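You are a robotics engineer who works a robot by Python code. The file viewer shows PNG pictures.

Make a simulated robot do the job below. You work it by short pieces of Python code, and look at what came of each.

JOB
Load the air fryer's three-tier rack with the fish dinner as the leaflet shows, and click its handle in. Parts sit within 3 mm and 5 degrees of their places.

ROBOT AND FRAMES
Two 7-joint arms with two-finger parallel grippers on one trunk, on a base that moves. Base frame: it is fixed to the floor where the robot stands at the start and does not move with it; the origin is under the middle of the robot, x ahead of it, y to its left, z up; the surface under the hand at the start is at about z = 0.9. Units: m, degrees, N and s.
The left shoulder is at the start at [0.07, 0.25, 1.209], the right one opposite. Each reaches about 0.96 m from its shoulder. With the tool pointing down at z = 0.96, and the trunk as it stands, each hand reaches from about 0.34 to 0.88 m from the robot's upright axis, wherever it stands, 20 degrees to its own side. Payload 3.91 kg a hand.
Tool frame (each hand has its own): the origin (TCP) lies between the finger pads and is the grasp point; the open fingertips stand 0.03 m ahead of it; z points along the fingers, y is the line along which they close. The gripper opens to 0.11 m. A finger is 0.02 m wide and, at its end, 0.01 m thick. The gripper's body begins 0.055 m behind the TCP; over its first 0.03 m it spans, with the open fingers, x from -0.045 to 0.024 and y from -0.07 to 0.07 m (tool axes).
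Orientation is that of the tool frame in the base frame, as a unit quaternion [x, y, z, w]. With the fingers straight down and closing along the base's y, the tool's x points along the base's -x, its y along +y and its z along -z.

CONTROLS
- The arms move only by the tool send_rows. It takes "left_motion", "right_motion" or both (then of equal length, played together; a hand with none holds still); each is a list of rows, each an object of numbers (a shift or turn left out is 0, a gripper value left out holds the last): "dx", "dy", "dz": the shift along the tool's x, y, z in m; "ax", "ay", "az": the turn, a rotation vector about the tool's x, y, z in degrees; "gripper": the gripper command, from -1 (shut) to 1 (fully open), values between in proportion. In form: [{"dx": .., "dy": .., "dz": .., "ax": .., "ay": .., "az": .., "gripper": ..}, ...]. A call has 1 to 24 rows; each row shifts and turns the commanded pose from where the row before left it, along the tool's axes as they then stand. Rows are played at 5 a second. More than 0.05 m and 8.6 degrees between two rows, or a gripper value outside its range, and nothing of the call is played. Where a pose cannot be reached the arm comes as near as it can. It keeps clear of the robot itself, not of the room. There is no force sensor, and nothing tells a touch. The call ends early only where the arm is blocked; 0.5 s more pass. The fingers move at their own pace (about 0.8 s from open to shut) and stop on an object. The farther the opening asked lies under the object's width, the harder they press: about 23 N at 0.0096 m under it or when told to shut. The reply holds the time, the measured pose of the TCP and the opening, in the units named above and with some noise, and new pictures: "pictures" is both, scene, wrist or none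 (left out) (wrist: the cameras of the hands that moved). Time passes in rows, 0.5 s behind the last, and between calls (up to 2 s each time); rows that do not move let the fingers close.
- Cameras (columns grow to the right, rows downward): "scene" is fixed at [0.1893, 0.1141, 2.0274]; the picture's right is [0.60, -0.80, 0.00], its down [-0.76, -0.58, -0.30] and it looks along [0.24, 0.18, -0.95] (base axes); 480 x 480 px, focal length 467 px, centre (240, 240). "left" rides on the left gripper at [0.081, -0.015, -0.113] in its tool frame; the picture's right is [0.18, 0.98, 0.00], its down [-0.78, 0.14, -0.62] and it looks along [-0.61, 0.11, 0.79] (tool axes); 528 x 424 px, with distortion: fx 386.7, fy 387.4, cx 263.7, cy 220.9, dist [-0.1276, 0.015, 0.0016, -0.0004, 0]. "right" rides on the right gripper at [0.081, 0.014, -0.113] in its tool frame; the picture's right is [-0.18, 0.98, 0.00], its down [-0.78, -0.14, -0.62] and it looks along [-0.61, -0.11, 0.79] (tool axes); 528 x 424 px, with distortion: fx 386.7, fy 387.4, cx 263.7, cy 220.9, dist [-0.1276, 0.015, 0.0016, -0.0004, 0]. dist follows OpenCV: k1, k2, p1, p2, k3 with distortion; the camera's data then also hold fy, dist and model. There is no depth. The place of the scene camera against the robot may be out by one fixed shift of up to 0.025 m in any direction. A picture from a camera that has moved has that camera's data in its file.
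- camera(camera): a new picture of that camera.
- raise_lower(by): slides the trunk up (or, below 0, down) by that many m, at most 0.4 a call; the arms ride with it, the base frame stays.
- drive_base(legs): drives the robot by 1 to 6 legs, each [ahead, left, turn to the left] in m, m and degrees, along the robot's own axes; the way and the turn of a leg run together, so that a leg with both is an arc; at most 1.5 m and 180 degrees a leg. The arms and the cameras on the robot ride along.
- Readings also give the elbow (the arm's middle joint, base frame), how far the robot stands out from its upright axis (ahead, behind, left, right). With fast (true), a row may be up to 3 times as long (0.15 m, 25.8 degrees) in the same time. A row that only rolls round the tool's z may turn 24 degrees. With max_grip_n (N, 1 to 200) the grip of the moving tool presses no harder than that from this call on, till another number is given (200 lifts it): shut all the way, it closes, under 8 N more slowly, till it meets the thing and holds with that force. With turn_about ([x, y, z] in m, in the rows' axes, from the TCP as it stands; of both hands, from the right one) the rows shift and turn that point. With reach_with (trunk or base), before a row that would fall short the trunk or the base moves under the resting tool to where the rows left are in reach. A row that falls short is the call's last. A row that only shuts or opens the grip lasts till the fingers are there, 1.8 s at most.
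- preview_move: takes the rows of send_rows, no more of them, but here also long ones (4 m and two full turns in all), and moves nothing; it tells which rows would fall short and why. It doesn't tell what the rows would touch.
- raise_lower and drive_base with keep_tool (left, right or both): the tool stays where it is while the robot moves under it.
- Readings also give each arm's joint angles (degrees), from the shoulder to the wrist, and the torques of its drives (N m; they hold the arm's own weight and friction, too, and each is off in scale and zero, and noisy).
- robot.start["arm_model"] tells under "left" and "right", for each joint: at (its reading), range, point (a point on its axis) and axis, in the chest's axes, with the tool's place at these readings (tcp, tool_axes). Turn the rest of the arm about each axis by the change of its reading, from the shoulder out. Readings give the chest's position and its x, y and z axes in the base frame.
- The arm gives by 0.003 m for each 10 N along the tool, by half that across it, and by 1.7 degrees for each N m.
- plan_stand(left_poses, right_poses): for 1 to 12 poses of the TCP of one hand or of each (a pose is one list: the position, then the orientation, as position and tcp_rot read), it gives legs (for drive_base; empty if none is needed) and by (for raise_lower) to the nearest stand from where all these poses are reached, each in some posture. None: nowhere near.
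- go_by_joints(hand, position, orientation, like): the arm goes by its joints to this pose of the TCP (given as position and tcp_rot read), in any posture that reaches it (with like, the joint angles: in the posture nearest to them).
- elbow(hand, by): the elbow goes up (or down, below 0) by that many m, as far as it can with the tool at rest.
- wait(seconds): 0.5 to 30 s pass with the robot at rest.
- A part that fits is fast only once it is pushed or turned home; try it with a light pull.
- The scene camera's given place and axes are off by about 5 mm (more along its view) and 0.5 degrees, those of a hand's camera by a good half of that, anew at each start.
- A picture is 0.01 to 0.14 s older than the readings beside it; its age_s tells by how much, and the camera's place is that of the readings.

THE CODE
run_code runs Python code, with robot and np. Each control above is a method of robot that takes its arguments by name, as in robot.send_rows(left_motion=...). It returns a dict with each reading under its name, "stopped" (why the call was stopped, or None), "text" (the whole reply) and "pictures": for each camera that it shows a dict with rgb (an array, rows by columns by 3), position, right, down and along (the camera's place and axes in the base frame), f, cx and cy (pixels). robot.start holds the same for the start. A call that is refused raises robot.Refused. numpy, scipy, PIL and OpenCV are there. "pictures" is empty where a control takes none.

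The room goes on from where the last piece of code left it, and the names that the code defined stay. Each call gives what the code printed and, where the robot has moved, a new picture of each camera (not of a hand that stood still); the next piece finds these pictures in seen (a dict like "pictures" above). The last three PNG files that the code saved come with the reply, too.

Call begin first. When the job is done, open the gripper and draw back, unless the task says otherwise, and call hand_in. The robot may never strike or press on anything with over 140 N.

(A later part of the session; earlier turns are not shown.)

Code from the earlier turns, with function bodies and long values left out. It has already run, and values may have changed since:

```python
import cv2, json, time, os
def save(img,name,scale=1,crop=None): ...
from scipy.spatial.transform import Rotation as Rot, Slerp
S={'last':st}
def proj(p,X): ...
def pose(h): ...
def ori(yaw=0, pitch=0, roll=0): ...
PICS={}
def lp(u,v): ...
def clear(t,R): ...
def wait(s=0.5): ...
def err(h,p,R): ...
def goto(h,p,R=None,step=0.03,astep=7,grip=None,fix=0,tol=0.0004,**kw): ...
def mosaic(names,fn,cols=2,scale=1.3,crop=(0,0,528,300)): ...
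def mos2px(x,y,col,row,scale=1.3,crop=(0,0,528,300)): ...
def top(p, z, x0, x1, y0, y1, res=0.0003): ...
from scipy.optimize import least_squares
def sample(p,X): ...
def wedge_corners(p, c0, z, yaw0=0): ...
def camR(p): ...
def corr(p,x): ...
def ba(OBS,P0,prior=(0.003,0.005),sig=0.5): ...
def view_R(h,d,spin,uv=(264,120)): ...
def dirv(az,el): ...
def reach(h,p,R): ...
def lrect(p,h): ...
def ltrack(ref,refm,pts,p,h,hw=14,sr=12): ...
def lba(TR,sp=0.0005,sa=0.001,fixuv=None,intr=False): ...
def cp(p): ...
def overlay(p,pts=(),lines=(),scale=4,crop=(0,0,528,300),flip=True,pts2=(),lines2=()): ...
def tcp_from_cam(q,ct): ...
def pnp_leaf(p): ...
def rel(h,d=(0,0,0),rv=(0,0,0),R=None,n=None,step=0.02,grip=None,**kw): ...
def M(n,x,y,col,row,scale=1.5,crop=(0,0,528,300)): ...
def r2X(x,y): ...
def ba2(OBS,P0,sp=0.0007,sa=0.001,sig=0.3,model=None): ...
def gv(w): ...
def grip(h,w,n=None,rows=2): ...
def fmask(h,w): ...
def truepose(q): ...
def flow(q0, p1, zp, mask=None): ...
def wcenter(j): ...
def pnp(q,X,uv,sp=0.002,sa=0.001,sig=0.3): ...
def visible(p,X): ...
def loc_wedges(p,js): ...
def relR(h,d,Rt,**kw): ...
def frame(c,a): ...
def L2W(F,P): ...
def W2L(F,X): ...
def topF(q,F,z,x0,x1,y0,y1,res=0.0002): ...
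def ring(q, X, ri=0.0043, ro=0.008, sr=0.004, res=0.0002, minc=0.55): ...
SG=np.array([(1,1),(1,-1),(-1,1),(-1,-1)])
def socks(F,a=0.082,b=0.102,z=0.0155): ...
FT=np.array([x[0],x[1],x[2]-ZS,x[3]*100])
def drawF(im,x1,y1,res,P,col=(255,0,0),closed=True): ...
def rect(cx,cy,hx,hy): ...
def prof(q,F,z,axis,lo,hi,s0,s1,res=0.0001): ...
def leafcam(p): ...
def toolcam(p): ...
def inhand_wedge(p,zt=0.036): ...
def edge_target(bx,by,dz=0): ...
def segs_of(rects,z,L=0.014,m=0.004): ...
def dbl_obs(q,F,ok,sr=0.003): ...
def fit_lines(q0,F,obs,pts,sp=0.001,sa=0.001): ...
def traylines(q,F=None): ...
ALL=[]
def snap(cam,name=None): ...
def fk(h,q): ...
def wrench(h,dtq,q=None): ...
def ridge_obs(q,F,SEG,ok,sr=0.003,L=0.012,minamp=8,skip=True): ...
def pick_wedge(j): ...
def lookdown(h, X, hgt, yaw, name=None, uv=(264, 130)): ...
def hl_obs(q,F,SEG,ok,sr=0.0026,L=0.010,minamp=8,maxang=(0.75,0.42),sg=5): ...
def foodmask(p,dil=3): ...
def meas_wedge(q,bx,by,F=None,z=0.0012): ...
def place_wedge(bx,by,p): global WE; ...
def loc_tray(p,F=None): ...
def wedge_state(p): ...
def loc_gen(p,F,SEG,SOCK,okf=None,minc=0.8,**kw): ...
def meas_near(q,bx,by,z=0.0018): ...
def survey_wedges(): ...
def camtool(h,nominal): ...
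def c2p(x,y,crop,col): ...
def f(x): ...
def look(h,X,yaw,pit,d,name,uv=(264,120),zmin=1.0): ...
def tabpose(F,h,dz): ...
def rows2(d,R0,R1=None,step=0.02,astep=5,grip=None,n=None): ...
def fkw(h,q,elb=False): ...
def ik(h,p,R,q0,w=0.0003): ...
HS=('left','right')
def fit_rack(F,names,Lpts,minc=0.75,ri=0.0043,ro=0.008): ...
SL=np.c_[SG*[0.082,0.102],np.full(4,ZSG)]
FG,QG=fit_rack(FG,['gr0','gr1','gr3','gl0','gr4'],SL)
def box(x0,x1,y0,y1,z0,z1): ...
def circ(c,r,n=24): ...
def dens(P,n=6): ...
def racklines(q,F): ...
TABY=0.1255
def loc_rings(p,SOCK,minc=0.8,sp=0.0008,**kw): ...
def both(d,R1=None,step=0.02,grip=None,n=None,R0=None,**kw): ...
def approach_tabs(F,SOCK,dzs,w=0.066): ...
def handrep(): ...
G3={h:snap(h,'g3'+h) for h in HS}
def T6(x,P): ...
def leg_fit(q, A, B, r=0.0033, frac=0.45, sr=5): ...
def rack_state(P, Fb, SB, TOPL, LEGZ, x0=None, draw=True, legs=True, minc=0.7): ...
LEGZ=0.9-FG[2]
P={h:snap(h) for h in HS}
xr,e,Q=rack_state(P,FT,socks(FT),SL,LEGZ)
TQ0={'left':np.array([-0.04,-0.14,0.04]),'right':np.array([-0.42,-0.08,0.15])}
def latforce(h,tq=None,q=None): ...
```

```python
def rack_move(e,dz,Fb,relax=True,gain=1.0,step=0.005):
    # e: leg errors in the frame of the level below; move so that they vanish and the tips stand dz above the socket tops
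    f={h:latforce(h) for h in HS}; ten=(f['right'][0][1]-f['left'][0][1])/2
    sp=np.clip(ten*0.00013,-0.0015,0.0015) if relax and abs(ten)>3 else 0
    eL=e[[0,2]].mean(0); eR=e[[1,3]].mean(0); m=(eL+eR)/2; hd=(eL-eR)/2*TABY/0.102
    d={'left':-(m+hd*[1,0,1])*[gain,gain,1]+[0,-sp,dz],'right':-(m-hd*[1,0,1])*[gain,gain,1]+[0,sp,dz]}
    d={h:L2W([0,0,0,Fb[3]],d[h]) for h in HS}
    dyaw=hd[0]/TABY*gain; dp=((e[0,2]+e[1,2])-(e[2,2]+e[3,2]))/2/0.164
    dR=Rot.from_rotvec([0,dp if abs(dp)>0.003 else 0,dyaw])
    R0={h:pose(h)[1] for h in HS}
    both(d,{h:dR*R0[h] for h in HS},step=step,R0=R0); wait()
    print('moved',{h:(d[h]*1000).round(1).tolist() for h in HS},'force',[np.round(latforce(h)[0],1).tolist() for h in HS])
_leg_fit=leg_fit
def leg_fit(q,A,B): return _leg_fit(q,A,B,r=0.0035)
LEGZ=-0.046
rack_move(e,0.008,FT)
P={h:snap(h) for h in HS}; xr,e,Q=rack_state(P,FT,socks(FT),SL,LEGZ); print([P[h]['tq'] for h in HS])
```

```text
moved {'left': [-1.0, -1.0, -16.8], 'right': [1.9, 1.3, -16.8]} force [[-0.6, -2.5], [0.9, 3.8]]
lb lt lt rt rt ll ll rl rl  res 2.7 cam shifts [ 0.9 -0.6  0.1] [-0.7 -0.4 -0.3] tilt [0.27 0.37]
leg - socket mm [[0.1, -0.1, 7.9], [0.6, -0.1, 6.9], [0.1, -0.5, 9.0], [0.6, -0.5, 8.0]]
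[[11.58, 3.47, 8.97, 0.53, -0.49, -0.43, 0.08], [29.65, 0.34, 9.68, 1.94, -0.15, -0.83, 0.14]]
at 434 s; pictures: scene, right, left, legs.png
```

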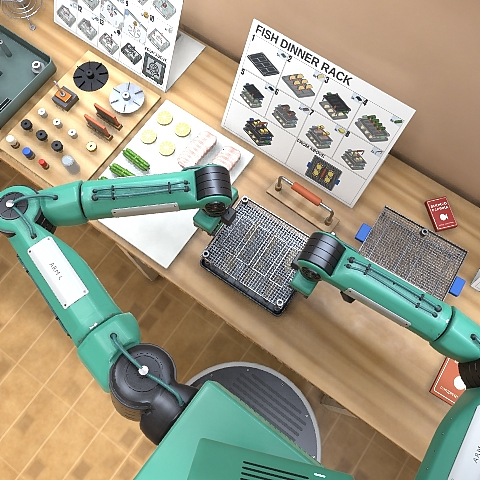

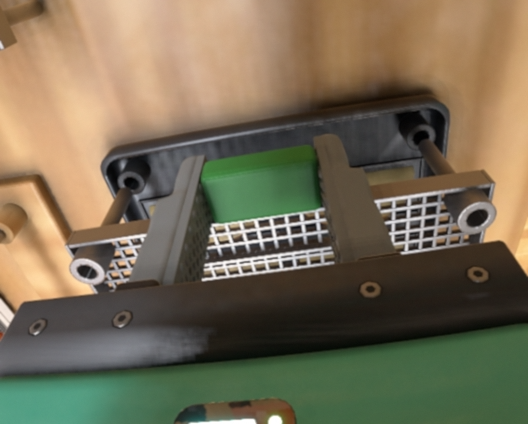

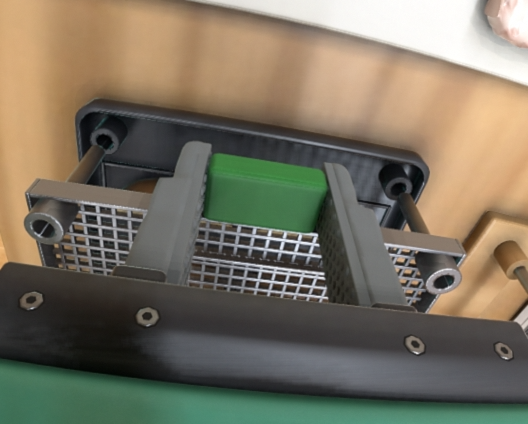

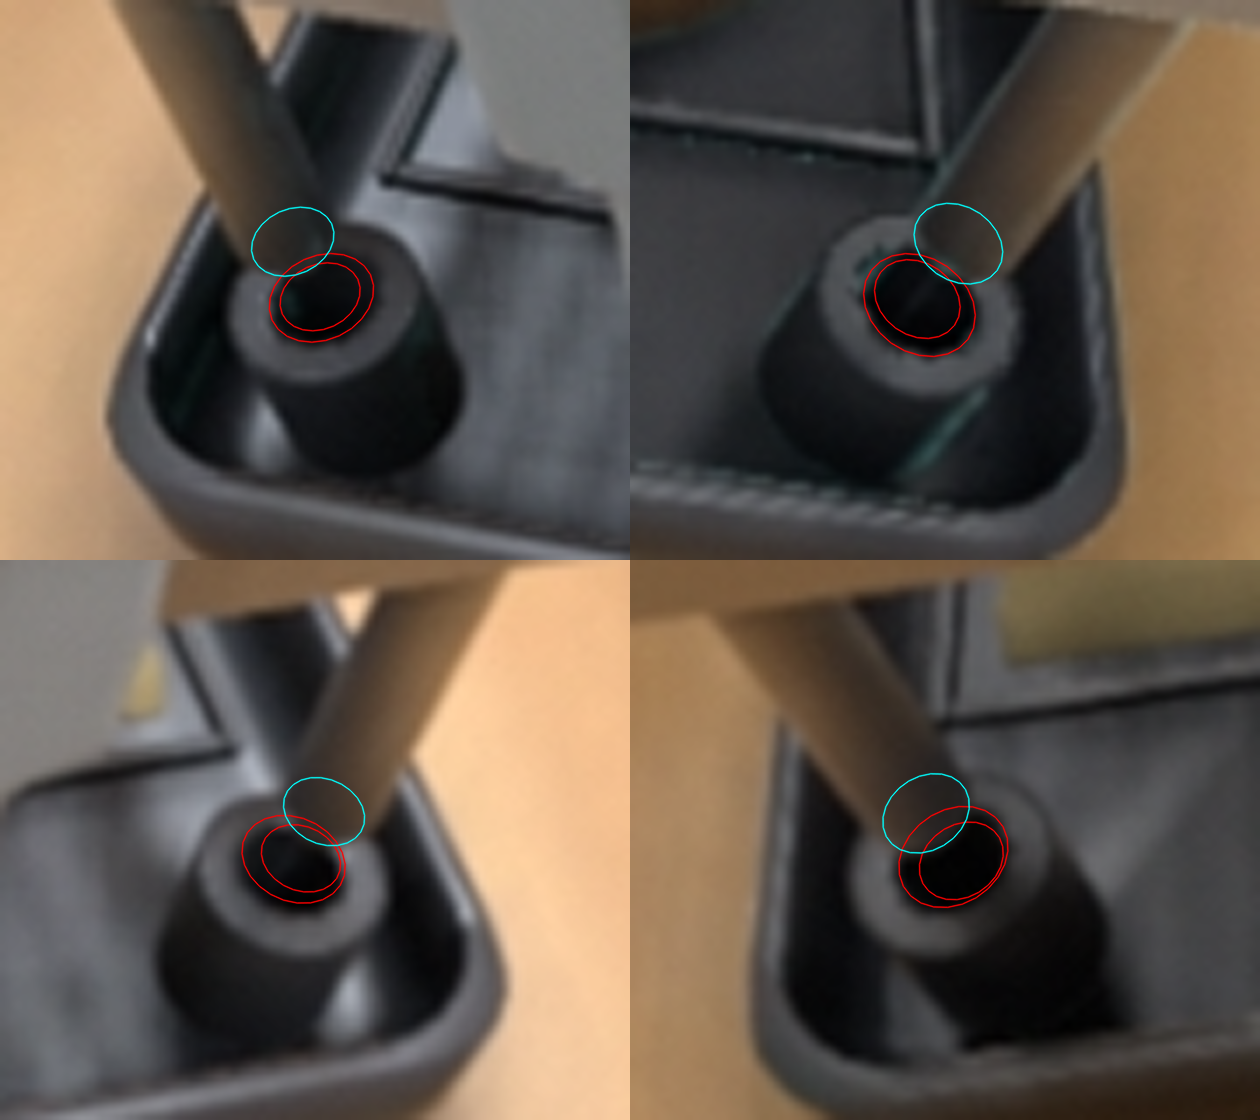

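```python
HALF=[False]
def ring(q,X,ri=0.0043,ro=0.008,sr=0.004,res=0.0002,minc=0.55,half=False):
    hw=ro+0.0008; n=int(round(hw/res)); k=int(round(sr/res))
    g=np.arange(-n-k,n+k+1)*res
    P=np.asarray(X)+np.stack(np.meshgrid(g,g,indexing='ij')+(np.zeros((len(g),len(g))),),-1)
    im=sample(q,P).min(-1)
    if np.isnan(im[k:-k,k:-k]).any(): return None
    im=np.nan_to_num(im,nan=np.nanmean(im)).astype(np.float32)
    gg=np.arange(-n,n+1)*res; gx,gy=np.meshgrid(gg,gg,indexing='ij'); r=np.hypot(gx,gy)
    T=cv2.GaussianBlur(((r>ri)&(r<ro)).astype(np.float32),(0,0),1.5); Mk=(r<hw)
    if half:
        d=(np.asarray(X)-q['position'])[:2]; d/=np.linalg.norm(d); al=gx*d[0]+gy*d[1]; ac=np.abs(-gx*d[1]+gy*d[0])
        Mk&=~((al>-0.0022)&(ac<0.0052))&(al<0.002)
    c=cv2.matchTemplate(im,T,cv2.TM_CCOEFF_NORMED,mask=Mk.astype(np.float32)); c=np.nan_to_num(c,nan=-1,posinf=-1,neginf=-1)
    i,j=np.unravel_index(c.argmax(),c.shape)
    if not(0<i<2*k and 0<j<2*k) or c.max()<minc: return None
    di=0.5*(c[i-1,j]-c[i+1,j])/(c[i-1,j]-2*c[i,j]+c[i+1,j]); dj=0.5*(c[i,j-1]-c[i,j+1])/(c[i,j-1]-2*c[i,j]+c[i,j+1])
    return np.asarray(X)+[(i+di-k)*res,(j+dj-k)*res,0],c.max()
import inspect
def rack_state(P,Fb,SB,TOPL,LEGZ,x0=None,draw=True,legs=True,minc=0.65,half=True):
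    Q0={h:cp(P[h]) for h in HS}; ob=[]
    for h in HS:
        for j in ((0,2) if h=='left' else (1,3)):
            r=ring(Q0[h],SB[j],minc=minc,half=half)
            if r is not None: ob.append((h,'b',SB[j],proj(Q0[h],r[0])[0]))
    if x0 is None:
        a,b=truepose(Q0['left'])[0],truepose(Q0['right'])[0]; d=a-b
        x0=np.r_[(a+b)/2-[0,0,0.02],0,0,np.arctan2(-d[0],d[1])]
    LEG=np.c_[SG*[0.082,0.102],np.full(4,LEGZ)]
    def solve(ob,x):
        def f(x):
            Q={'left':corr(Q0['left'],x[6:12]),'right':corr(Q0['right'],x[12:18])}
            r=[(proj(Q[h],X if k=='b' else T6(x[:6],X))[0]-uv)/(0.5 if k=='l' else 0.3) for h,k,X,uv in ob]
            return np.r_[np.concatenate(r),x[6:9]/0.0015,x[9:12]/0.003,x[12:15]/0.0015,x[15:18]/0.003,(x[:3]-x0[:3])/0.003,x[3:5]/0.01]
        s=least_squares(f,x,x_scale=0.001,loss='soft_l1'); x=s.x
        return x,{'left':corr(Q0['left'],x[6:12]),'right':corr(Q0['right'],x[12:18])},s
    x=np.r_[x0,np.zeros(12)]; Q=Q0
    for h in HS:
        for X in TOPL:
            Wp=T6(x[:6],X); u=proj(Q[h],Wp)[0]
            if not(0<u[0]<528 and 0<u[1]<300): continue
            r=ring(Q[h],Wp,minc=0.6,sr=0.006)
            if r is not None: ob.append((h,'t',X,proj(Q[h],r[0])[0]))
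        for X,uv in FIXED.get(h,[]): ob.append((h,'l',X,uv))
    x,Q,s=solve(ob,x)
    if legs:
        for h in HS:
            for j in ((0,2) if h=='left' else (1,3)):
                A=T6(x[:6],LEG[j]); B=T6(x[:6],LEG[j]*[1,1,0]); uv,u=leg_fit(Q[h],A,B); ob.append((h,'l',LEG[j],uv))
        x,Q,s=solve(ob,x)
    S['ob']=ob
    e=W2L([0,0,0,Fb[3]],T6(x[:6],LEG)-SB)
    print(''.join(o[0][0]+o[1]+' ' for o in ob),'res',np.abs(s.fun[:2*len(ob)]).reshape(-1,2).max(1).round(1),'cam shifts',(x[6:9]*1000).round(1),(x[12:15]*1000).round(1),'tilt',np.degrees(x[3:5]).round(2))
    print('leg - socket mm',(e*1000).round(1).tolist())
    if draw:
        ims=[]
        for h in HS:
            for j in ((0,2) if h=='left' else (1,3)):
                A=T6(x[:6],LEG[j]); c=proj(Q[h],(A+SB[j])/2)[0].astype(int); c=np.clip(c,45,[483,379])
                ims.append(overlay(P[h],lines=[proj(Q[h],circ(SB[j],0.0043)),proj(Q[h],circ(SB[j],0.008))],lines2=[proj(Q[h],circ(A,0.0035))],scale=7,crop=(c[0]-45,c[1]-40,c[0]+45,c[1]+40)))
        save(np.vstack([np.hstack(ims[:2]),np.hstack(ims[2:])]),'legs.png')
    return x[:6],e,Q
FIXED={}
xr,e,Q=rack_state({'left':ALL[-4],'right':ALL[-3]},FT,socks(FT),SL,LEGZ,half=False); print([o[3].round(1) for o in S['ob'] if o[1]=='l'])
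xr,e,Q=rack_state(P,FT,socks(FT),SL,LEGZ); print([o[3].round(1) for o in S['ob'] if o[1]=='l'])
```

```text
lb lb rb rb lt lt rt rt ll ll rl rl  res [0.7 0.9 1.2 0.5 0.3 0.1 0.5 0.3 1.4 1.  1.4 1.4] cam shifts [0.9 0.1 0.2] [-1.5 -0.  -0.8] tilt [ 0.05 -0.08]
leg - socket mm [[0.9, -1.0, 25.8], [-1.6, -1.0, 25.7], [0.9, 1.0, 25.6], [-1.6, 1.0, 25.4]]
[array([403.2, 197.4]), array([ 99.4, 150.2]), array([125.8, 192.1]), array([424.3, 144.9])]
lb lb rb lt lt rt rt ll ll rl rl  res [0.7 0.8 0.7 0.5 1.2 0.4 0.4 0.6 2.8 3.5 2.6] cam shifts [ 1.  -1.1 -0.4] [-0.6  0.5 -1.5] tilt [-0.04  0.13]
leg - socket mm [[0.0, -0.2, 8.7], [0.3, -0.2, 8.9], [0.0, -0.4, 9.1], [0.3, -0.4, 9.2]]
[array([403. , 197.4]), array([ 97.3, 149.6]), array([125.3, 192.5]), array([425.2, 143.9])]
at 434 s; pictures: legs.png
```

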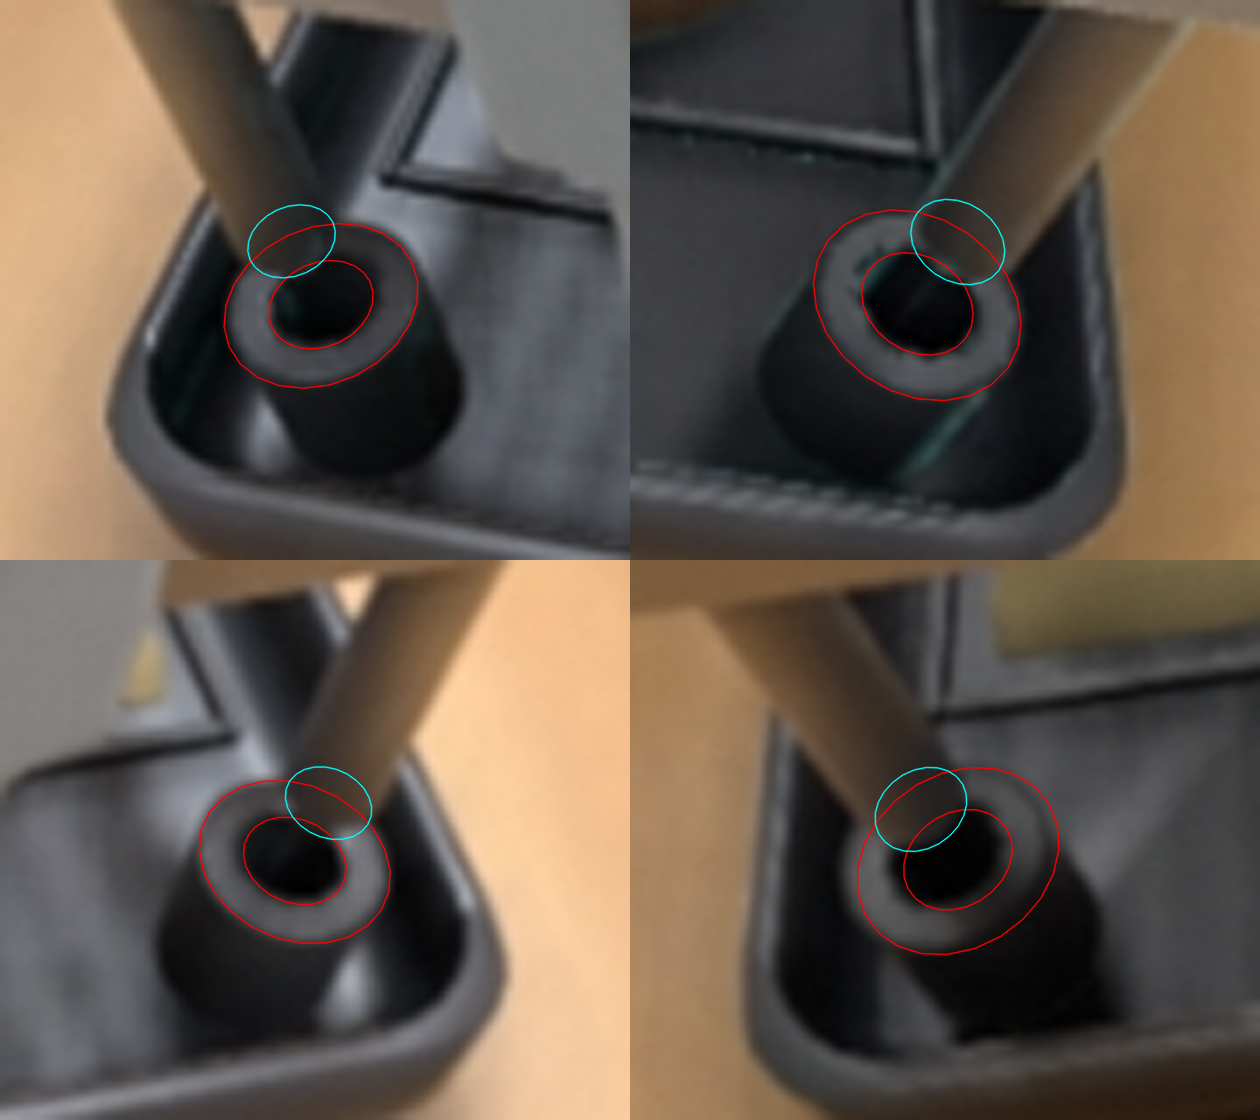

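```python
LEG=np.c_[SG*[0.082,0.102],np.full(4,LEGZ)]
FIXED={'left':[(LEG[0],np.array([403.2,197.4])),(LEG[2],np.array([99.,150.2]))],'right':[(LEG[1],np.array([125.6,192.1])),(LEG[3],np.array([424.5,144.6]))]}
xr,e,Q=rack_state(P,FT,socks(FT),SL,LEGZ,legs=False,minc=0.4)
rack_move(e,0.002,FT,gain=0.8,step=0.003)
P={h:snap(h) for h in HS}; xr,e,Q=rack_state(P,FT,socks(FT),SL,LEGZ,legs=False,minc=0.4); print([P[h]['tq'] for h in HS])
```

```text
lb lb rb rb lt lt ll ll rt rt rl rl  res [1.8 0.9 2.1 1.1 0.6 0.5 1.3 0.5 0.8 0.9 2.  0.9] cam shifts [ 1.5 -0.7 -0.6] [-1.2 -0.1 -0.6] tilt [0.24 0.09]
leg - socket mm [[0.3, 0.3, 8.9], [1.0, 0.3, 8.1], [0.3, -0.3, 9.2], [1.0, -0.3, 8.3]]
moved {'left': [-0.1, -0.4, -7.2], 'right': [-0.9, 0.4, -6.1]} force [[-0.6, -1.4], [1.3, 1.6]]
lb lb rb rb lt lt ll ll rt rt rl rl  res [2.6 1.1 1.7 0.9 0.9 0.3 1.  0.7 0.9 0.8 1.6 1. ] cam shifts [ 0.4 -1.1  0.1] [-1.9 -0.4 -0.1] tilt [-0.02  0.11]
leg - socket mm [[-0.2, 0.1, 1.8], [-0.1, 0.1, 1.8], [-0.2, 0.0, 2.1], [-0.1, 0.0, 2.1]]
[[11.31, 3.91, 9.11, 0.75, -0.33, -0.27, 0.09], [29.99, -1.06, 10.42, 2.77, -0.12, -0.37, 0.02]]
at 436 s; pictures: scene, right, left, legs.png
```

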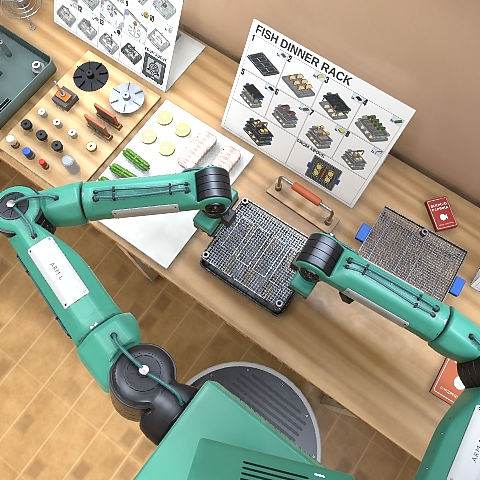

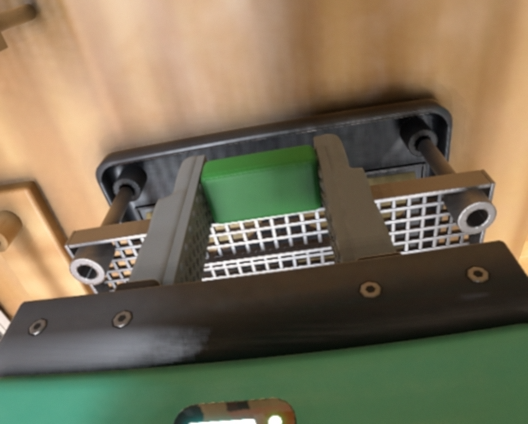

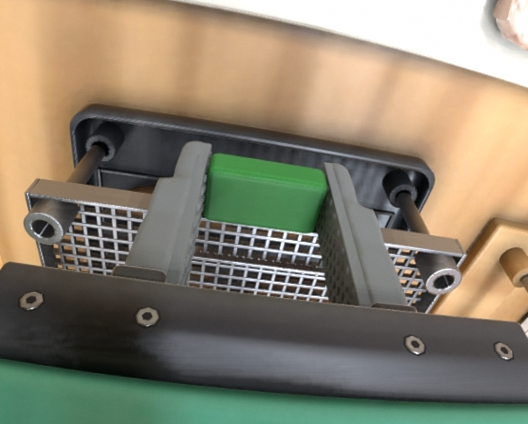

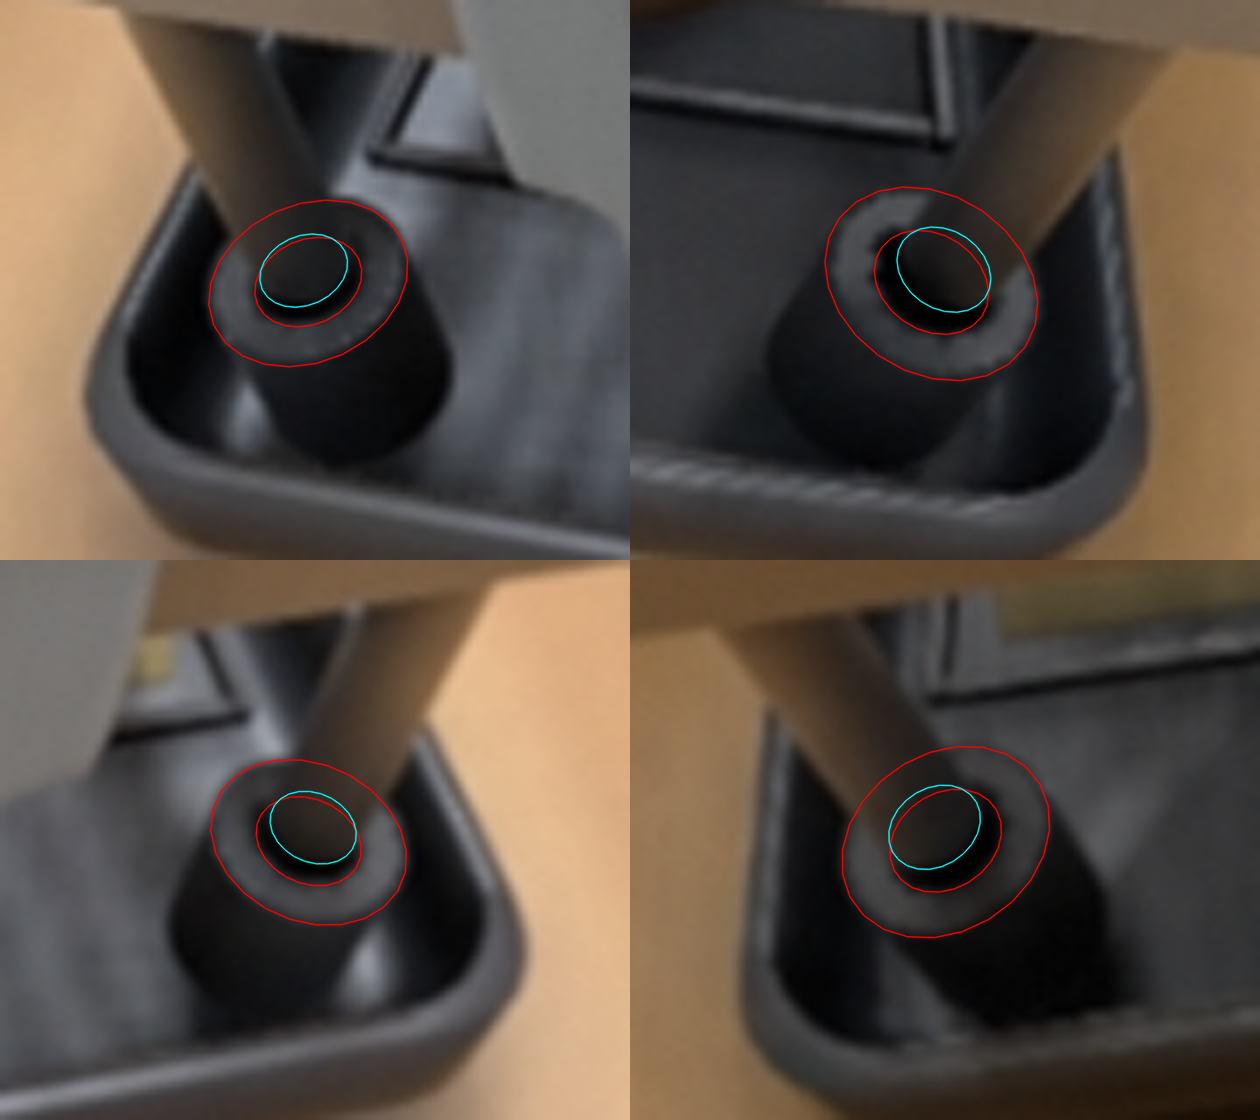

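```python
def down(dz,Fb,SB,TOPL):
    global P,xr,e,Q
    both({h:(0,0,-dz) for h in HS},step=0.0015); wait()
    P={h:snap(h) for h in HS}; xr,e,Q=rack_state(P,Fb,SB,TOPL,LEGZ,legs=False,minc=0.4); print([P[h]['tq'] for h in HS],[P[h]['tcp'][0][2] for h in HS])
down(0.005,FT,socks(FT),SL)
```

```text
lb lb rb rb lt lt ll ll rt rt rl rl  res [2.7 1.1 1.8 0.9 1.  0.3 1.  0.6 1.  0.9 1.6 0.9] cam shifts [ 1.4 -0.4 -0.5] [-0.7 -0.3 -0.9] tilt [0.05 0.06]
leg - socket mm [[-0.2, -0.0, -2.4], [-0.6, -0.0, -2.5], [-0.2, 0.3, -2.2], [-0.6, 0.3, -2.4]]
[[11.02, 4.44, 8.79, 0.18, -0.54, -0.18, 0.09], [29.86, -1.8, 9.62, 2.44, 0.33, -0.44, 0.05]] [np.float64(0.9834), np.float64(0.9831)]
at 437 s; pictures: scene, right, left, legs.png
```

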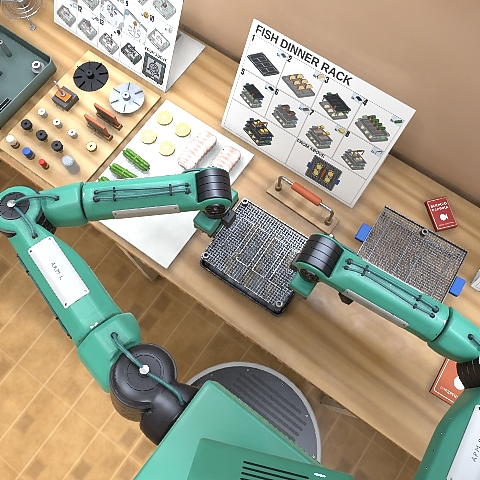

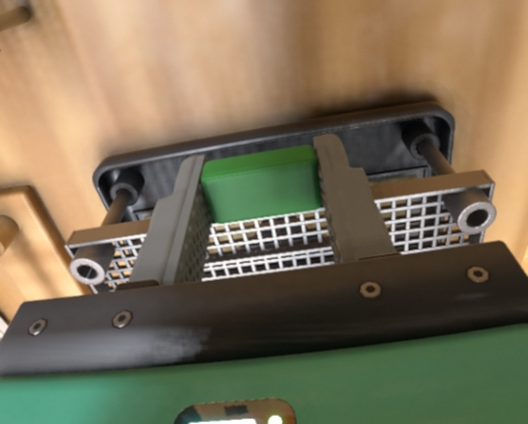

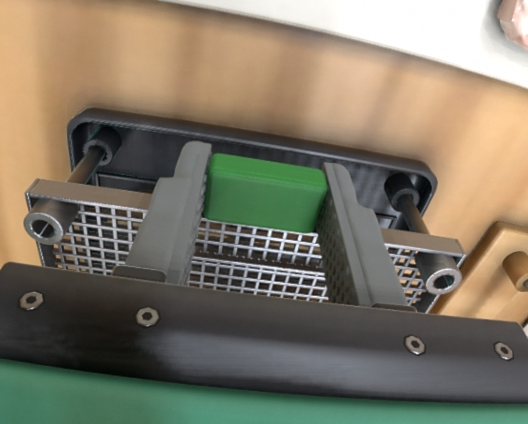

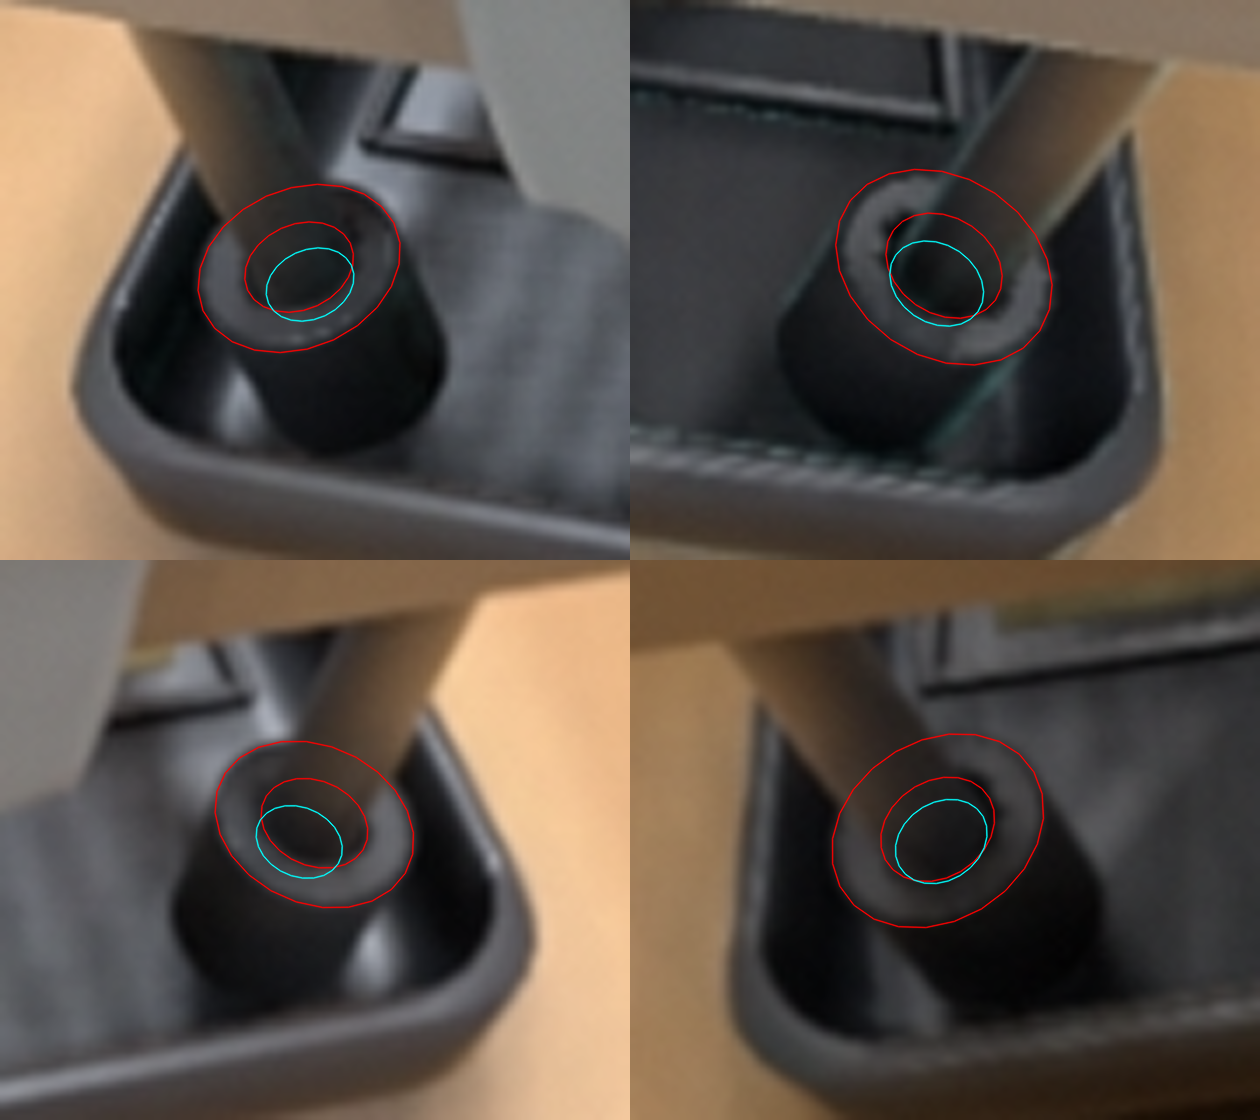

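```python
for k in range(5):
    z0=e[:,2].mean(); down(0.003,FT,socks(FT),SL)
    if z0-e[:,2].mean()<0.001: break
```

```text
lb lb rb rb lt lt ll ll rt rt rl rl  res [4.2 1.1 1.6 1.  1.1 0.3 0.7 0.8 0.8 0.9 1.5 1. ] cam shifts [ 0.2 -0.7  1.5] [-1.3 -0.   0.5] tilt [0.11 0.09]
leg - socket mm [[0.3, -0.4, -5.1], [0.1, -0.4, -5.5], [0.3, -0.3, -4.8], [0.1, -0.3, -5.2]]
[[11.1, 2.32, 8.83, 1.57, 0.44, 0.09, 0.09], [30.67, 0.32, 10.75, 1.92, -0.57, -0.48, 0.12]] [np.float64(0.9807), np.float64(0.9799)]
lb lb rb rb lt lt ll ll rt rt rl rl  res [3.2 1.5 2.3 0.9 0.9 0.4 0.8 0.6 1.1 0.8 1.6 0.8] cam shifts [ 0.9 -0.9  0.6] [-1.4  0.3  0.4] tilt [0.13 0.15]
leg - socket mm [[-0.3, -0.5, -7.2], [-0.4, -0.5, -7.7], [-0.3, -0.4, -6.8], [-0.4, -0.4, -7.3]]
[[10.65, 3.94, 8.3, 1.27, 0.1, -0.24, 0.04], [29.53, 0.65, 9.66, 1.32, -0.61, -1.07, 0.19]] [np.float64(0.9798), np.float64(0.978)]
lb lb rb rb lt lt ll ll rt rt rl rl  res [3.4 1.3 1.5 0.8 1.1 0.4 0.8 0.7 0.9 0.7 1.7 0.7] cam shifts [ 1.4 -1.3  0.3] [-1.7  0.7 -0.1] tilt [0.05 0.05]
leg - socket mm [[-0.3, -0.5, -10.9], [-0.5, -0.5, -11.1], [-0.3, -0.4, -10.8], [-0.5, -0.4, -11.0]]
[[10.01, 4.24, 7.85, 1.45, 0.22, -0.42, 0.05], [30.16, 0.71, 9.87, 1.65, -0.52, -1.06, 0.1]] [np.float64(0.9756), np.float64(0.9743)]
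lb lb rb rb lt lt ll ll rt rt rl rl  res [4.  1.  1.2 0.9 1.1 0.3 0.9 0.8 0.8 0.9 1.8 1. ] cam shifts [ 0.8 -0.2 -0.2] [-1.7 -0.1  0.4] tilt [-0.12  0.08]
leg - socket mm [[-0.2, -0.2, -13.6], [-0.1, -0.2, -13.1], [-0.2, -0.3, -13.3], [-0.1, -0.3, -12.9]]
[[9.95, 3.43, 8.19, 1.95, 0.39, -0.18, 0.03], [30.77, -1.91, 10.96, 1.98, -0.51, 0.01, 0.23]] [np.float64(0.9729), np.float64(0.9723)]
lb lb rb rb lt lt ll ll rt rt rl rl  res [3.7 1.2 1.7 0.9 1.3 0.4 0.9 1.  0.9 0.9 2.  0.9] cam shifts [ 1.2 -0.5 -0.6] [-1.8  0.3  0.5] tilt [ 0.03 -0.12]
leg - socket mm [[-0.2, -0.5, -13.7], [-0.5, -0.5, -13.8], [-0.2, -0.3, -14.0], [-0.5, -0.3, -14.1]]
[[7.04, 2.93, 4.6, 1.15, 0.41, -0.14, 0.04], [27.16, -1.42, 8.0, 1.71, -0.39, 0.09, 0.13]] [np.float64(0.9727), np.float64(0.9703)]
at 444 s; pictures: scene, right, left, legs.png
```

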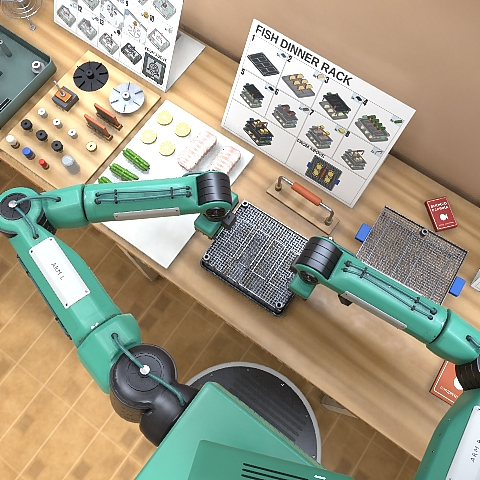

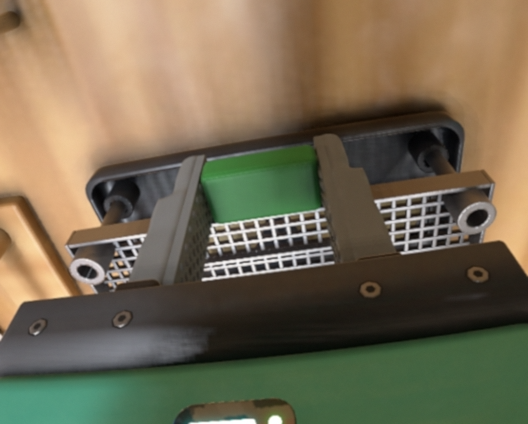

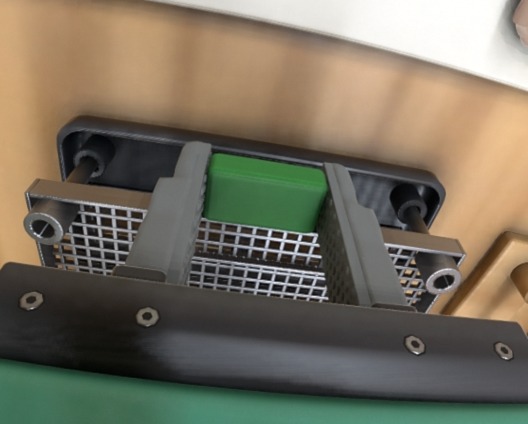

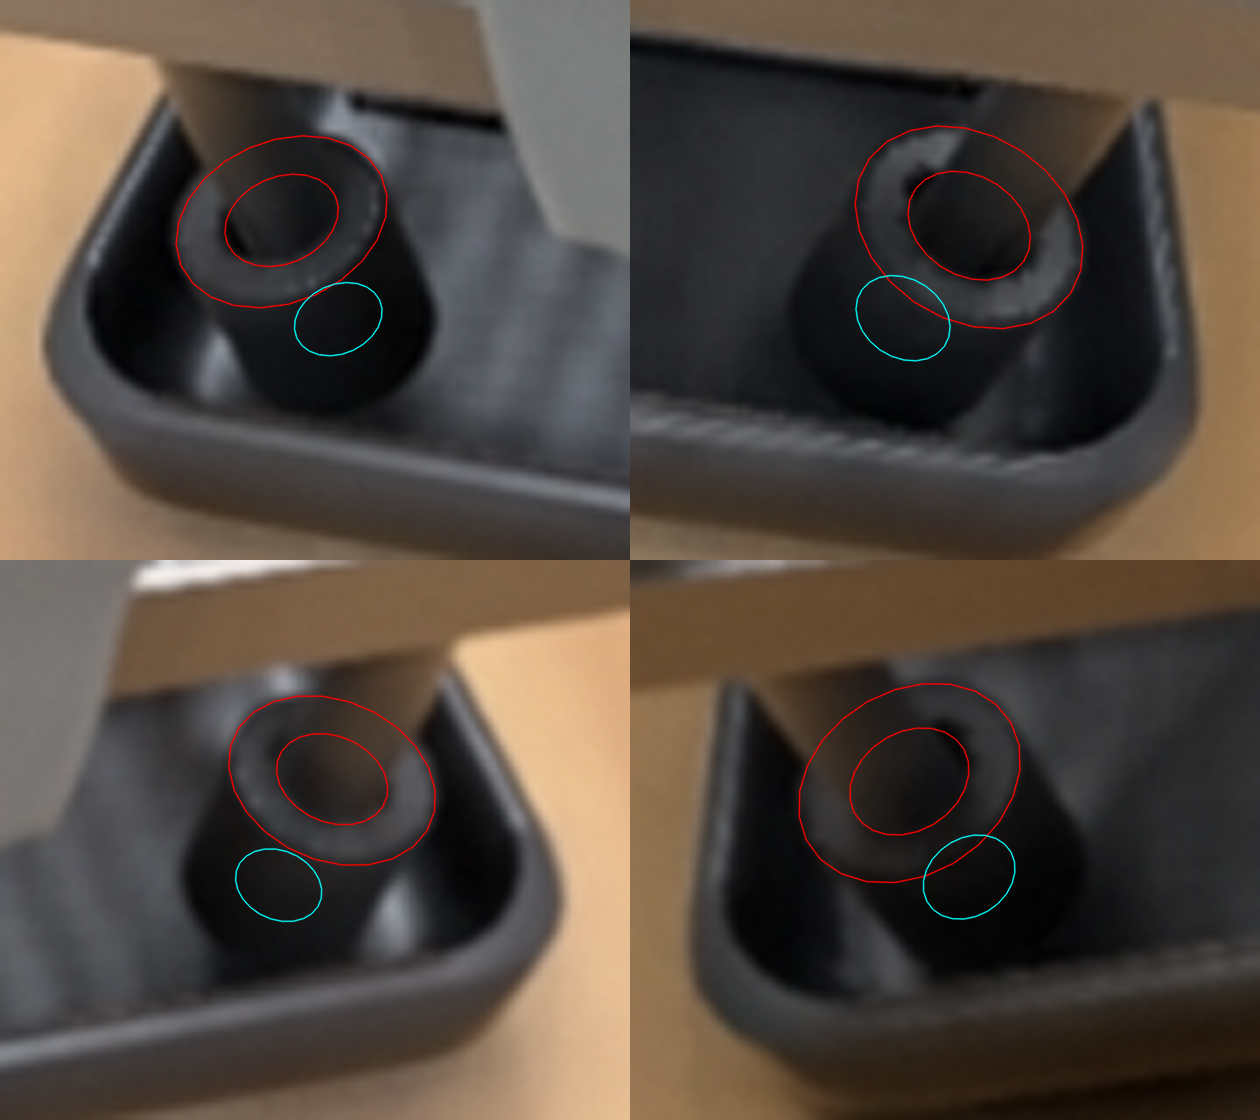

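```python
down(0.002,FT,socks(FT),SL)
both({h:(0,0,0.004) for h in HS},step=0.002); wait(); print([S['last'][h+'_joint torques'] for h in HS])
FG1=np.array([xr[0],xr[1],xr[2],np.degrees(xr[5])]); print(FG1)
both({h:(0,0,0) for h in HS},grip=gv(0.066),n=3); wait()
both({h:(0,0,0.065) for h in HS},step=0.01); both({h:(0,0,0) for h in HS},grip=gv(0.06),n=1); wait()
snap('left','m0'); snap('right','m1'); mosaic(['m0','m1'],'a.png',2,1.5)
```

```text
lb lb rb rb lt lt ll ll rt rt rl rl  res [3.8 1.1 1.5 1.  1.5 0.4 1.  1.3 0.8 0.9 1.9 0.9] cam shifts [ 1.2 -0.6 -0.6] [-1.8  0.3  0.5] tilt [ 0.05 -0.14]
leg - socket mm [[-0.2, -0.4, -13.7], [-0.5, -0.4, -13.8], [-0.2, -0.2, -14.1], [-0.5, -0.2, -14.2]]
[[5.56, 2.78, 3.11, 1.21, 0.43, -0.21, 0.07], [24.18, 1.5, 5.28, 0.88, -0.8, -0.73, 0.1]] [np.float64(0.9726), np.float64(0.9703)]
[[8.86, 3.73, 6.84, 1.59, 0.48, -0.28, 0.0], [28.22, 0.7, 9.37, 1.11, -0.84, -0.29, 0.15]]
[0.441  0.261  0.9515 2.9142]
at 451 s; pictures: scene, right, left, legs.png, a.png
```

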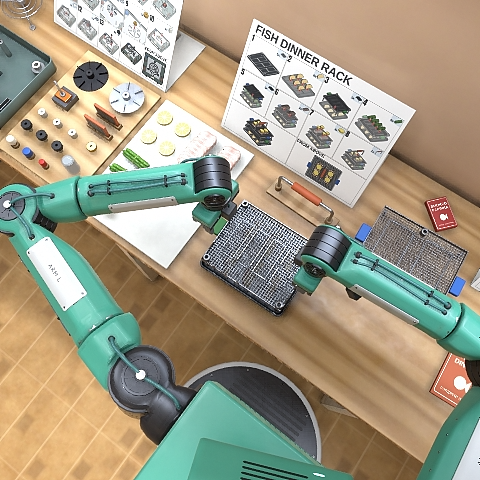

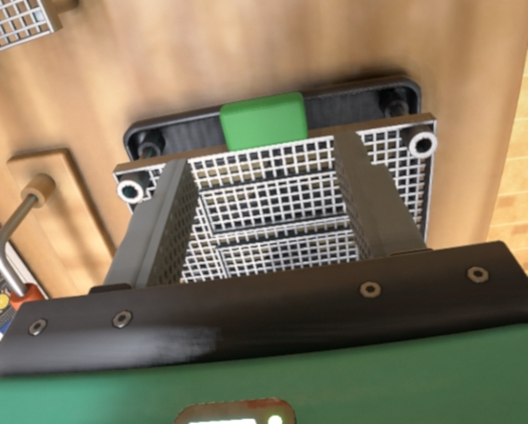

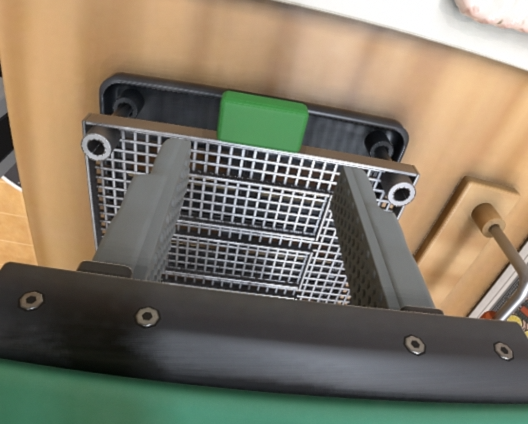

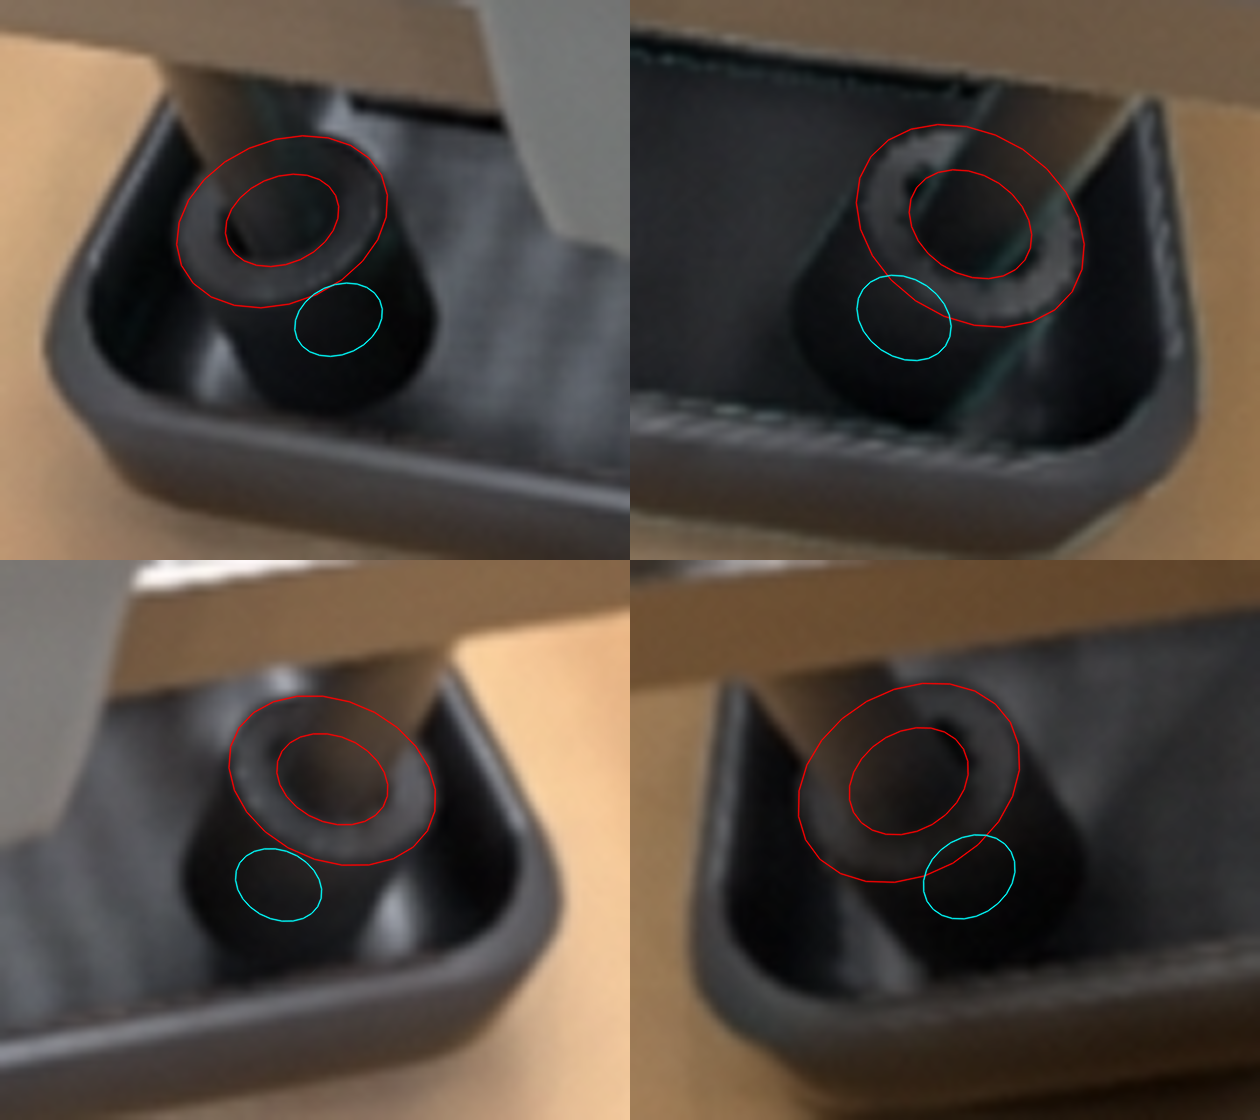

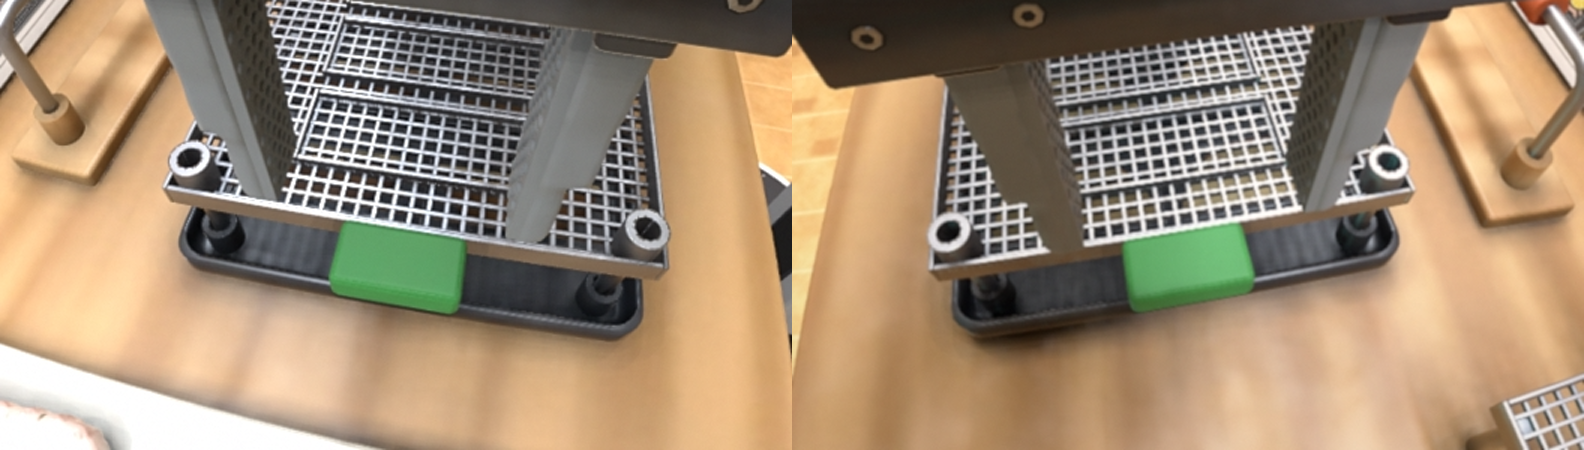

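```python
both({h:(0,0,0.06) for h in HS},step=0.02,grip=1); wait()
goto('right',[0.5,-0.05,1.13],ori(90,0))
B0=(0.62,-0.035,0.95)
look('right',B0,60,-5,0.34,'b0'); look('right',B0,0,-15,0.36,'b1'); look('right',(0.62,-0.07,0.95),95,0,0.33,'b2')
goto('right',[0.55,-0.2,1.12],ori(90,0))
look('left',FG1[:3],-45,-10,0.34,'m2'); lookdown('left',L2W(FG1,[-0.01,0,0]),0.27,FG1[3],'m3'); look('left',FG1[:3],0,5,0.30,'m4')
mosaic(['b0','b1','b2','m2','m3','m4'],'a.png',2,1.4)
FG1,QG1=fit_rack(FG1,['m0','m1','m2','m3','m4'],SL)
```

```text
right p [ 0.5948 -0.0581  1.155 ] yaw,pitch,roll [60.16 -5.13  0.06] w 0.1095 q [101.8, 21.4, -86.5, 88.1, 101.4, -103.0, 7.7]
right p [ 0.6191 -0.0233  1.1746] yaw,pitch,roll [ -0.03 -14.48  -0.23] w 0.1095 q [106.0, 13.7, -93.2, 70.9, 116.9, -103.2, 59.5]
right p [ 0.6166 -0.1179  1.1388] yaw,pitch,roll [94.94  0.01  0.32] w 0.1095 q [100.3, 29.8, -87.0, 90.5, 99.2, -98.0, -33.5]
left p [0.4239 0.2647 1.1574] yaw,pitch,roll [-45.25 -10.44  -0.  ] w 0.1096 q [106.9, 56.8, -86.0, 124.1, 112.2, -108.9, 25.1]
left p [0.3908 0.2557 1.1122] yaw,pitch,roll [-0.11  4.47 -0.11] w 0.1096 q [110.9, 64.8, -93.8, 137.8, 102.7, -92.1, 72.9]
m0 0 [-2.2 -0.4  0. ] 0.89
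m0 2 [-1.4 -1.2  0. ] 0.89
m1 1 [-0.9  0.4  0. ] 0.91
m1 3 [-0.7  0.2  0. ] 0.91
m2 0 [-0.5 -0.7  0. ] 0.9
m2 1 [ 0.1 -1.1  0. ] 0.9
m3 0 [-1.2  0.2  0. ] 0.91
m3 2 [-0.7 -0.5  0. ] 0.92
m4 0 [-1.1  0.1  0. ] 0.82
m4 1 [-0.   0.1  0. ] 0.87
m4 2 [-1.  -0.6  0. ] 0.9
rms px 0.09 dv {'m0': [0.6, -0.2, -0.9], 'm1': [-0.4, -0.5, -0.4], 'm2': [0.3, -0.8, 0.2], 'm3': [-0.3, -0.2, -0.3], 'm4': [-0.1, -0.3, -0.0]}
[0.4402 0.2606 0.9513 3.1321] [0.0004 0.0004 0.0004 0.0005]
at 473 s; pictures: scene, right, left, a.png
```

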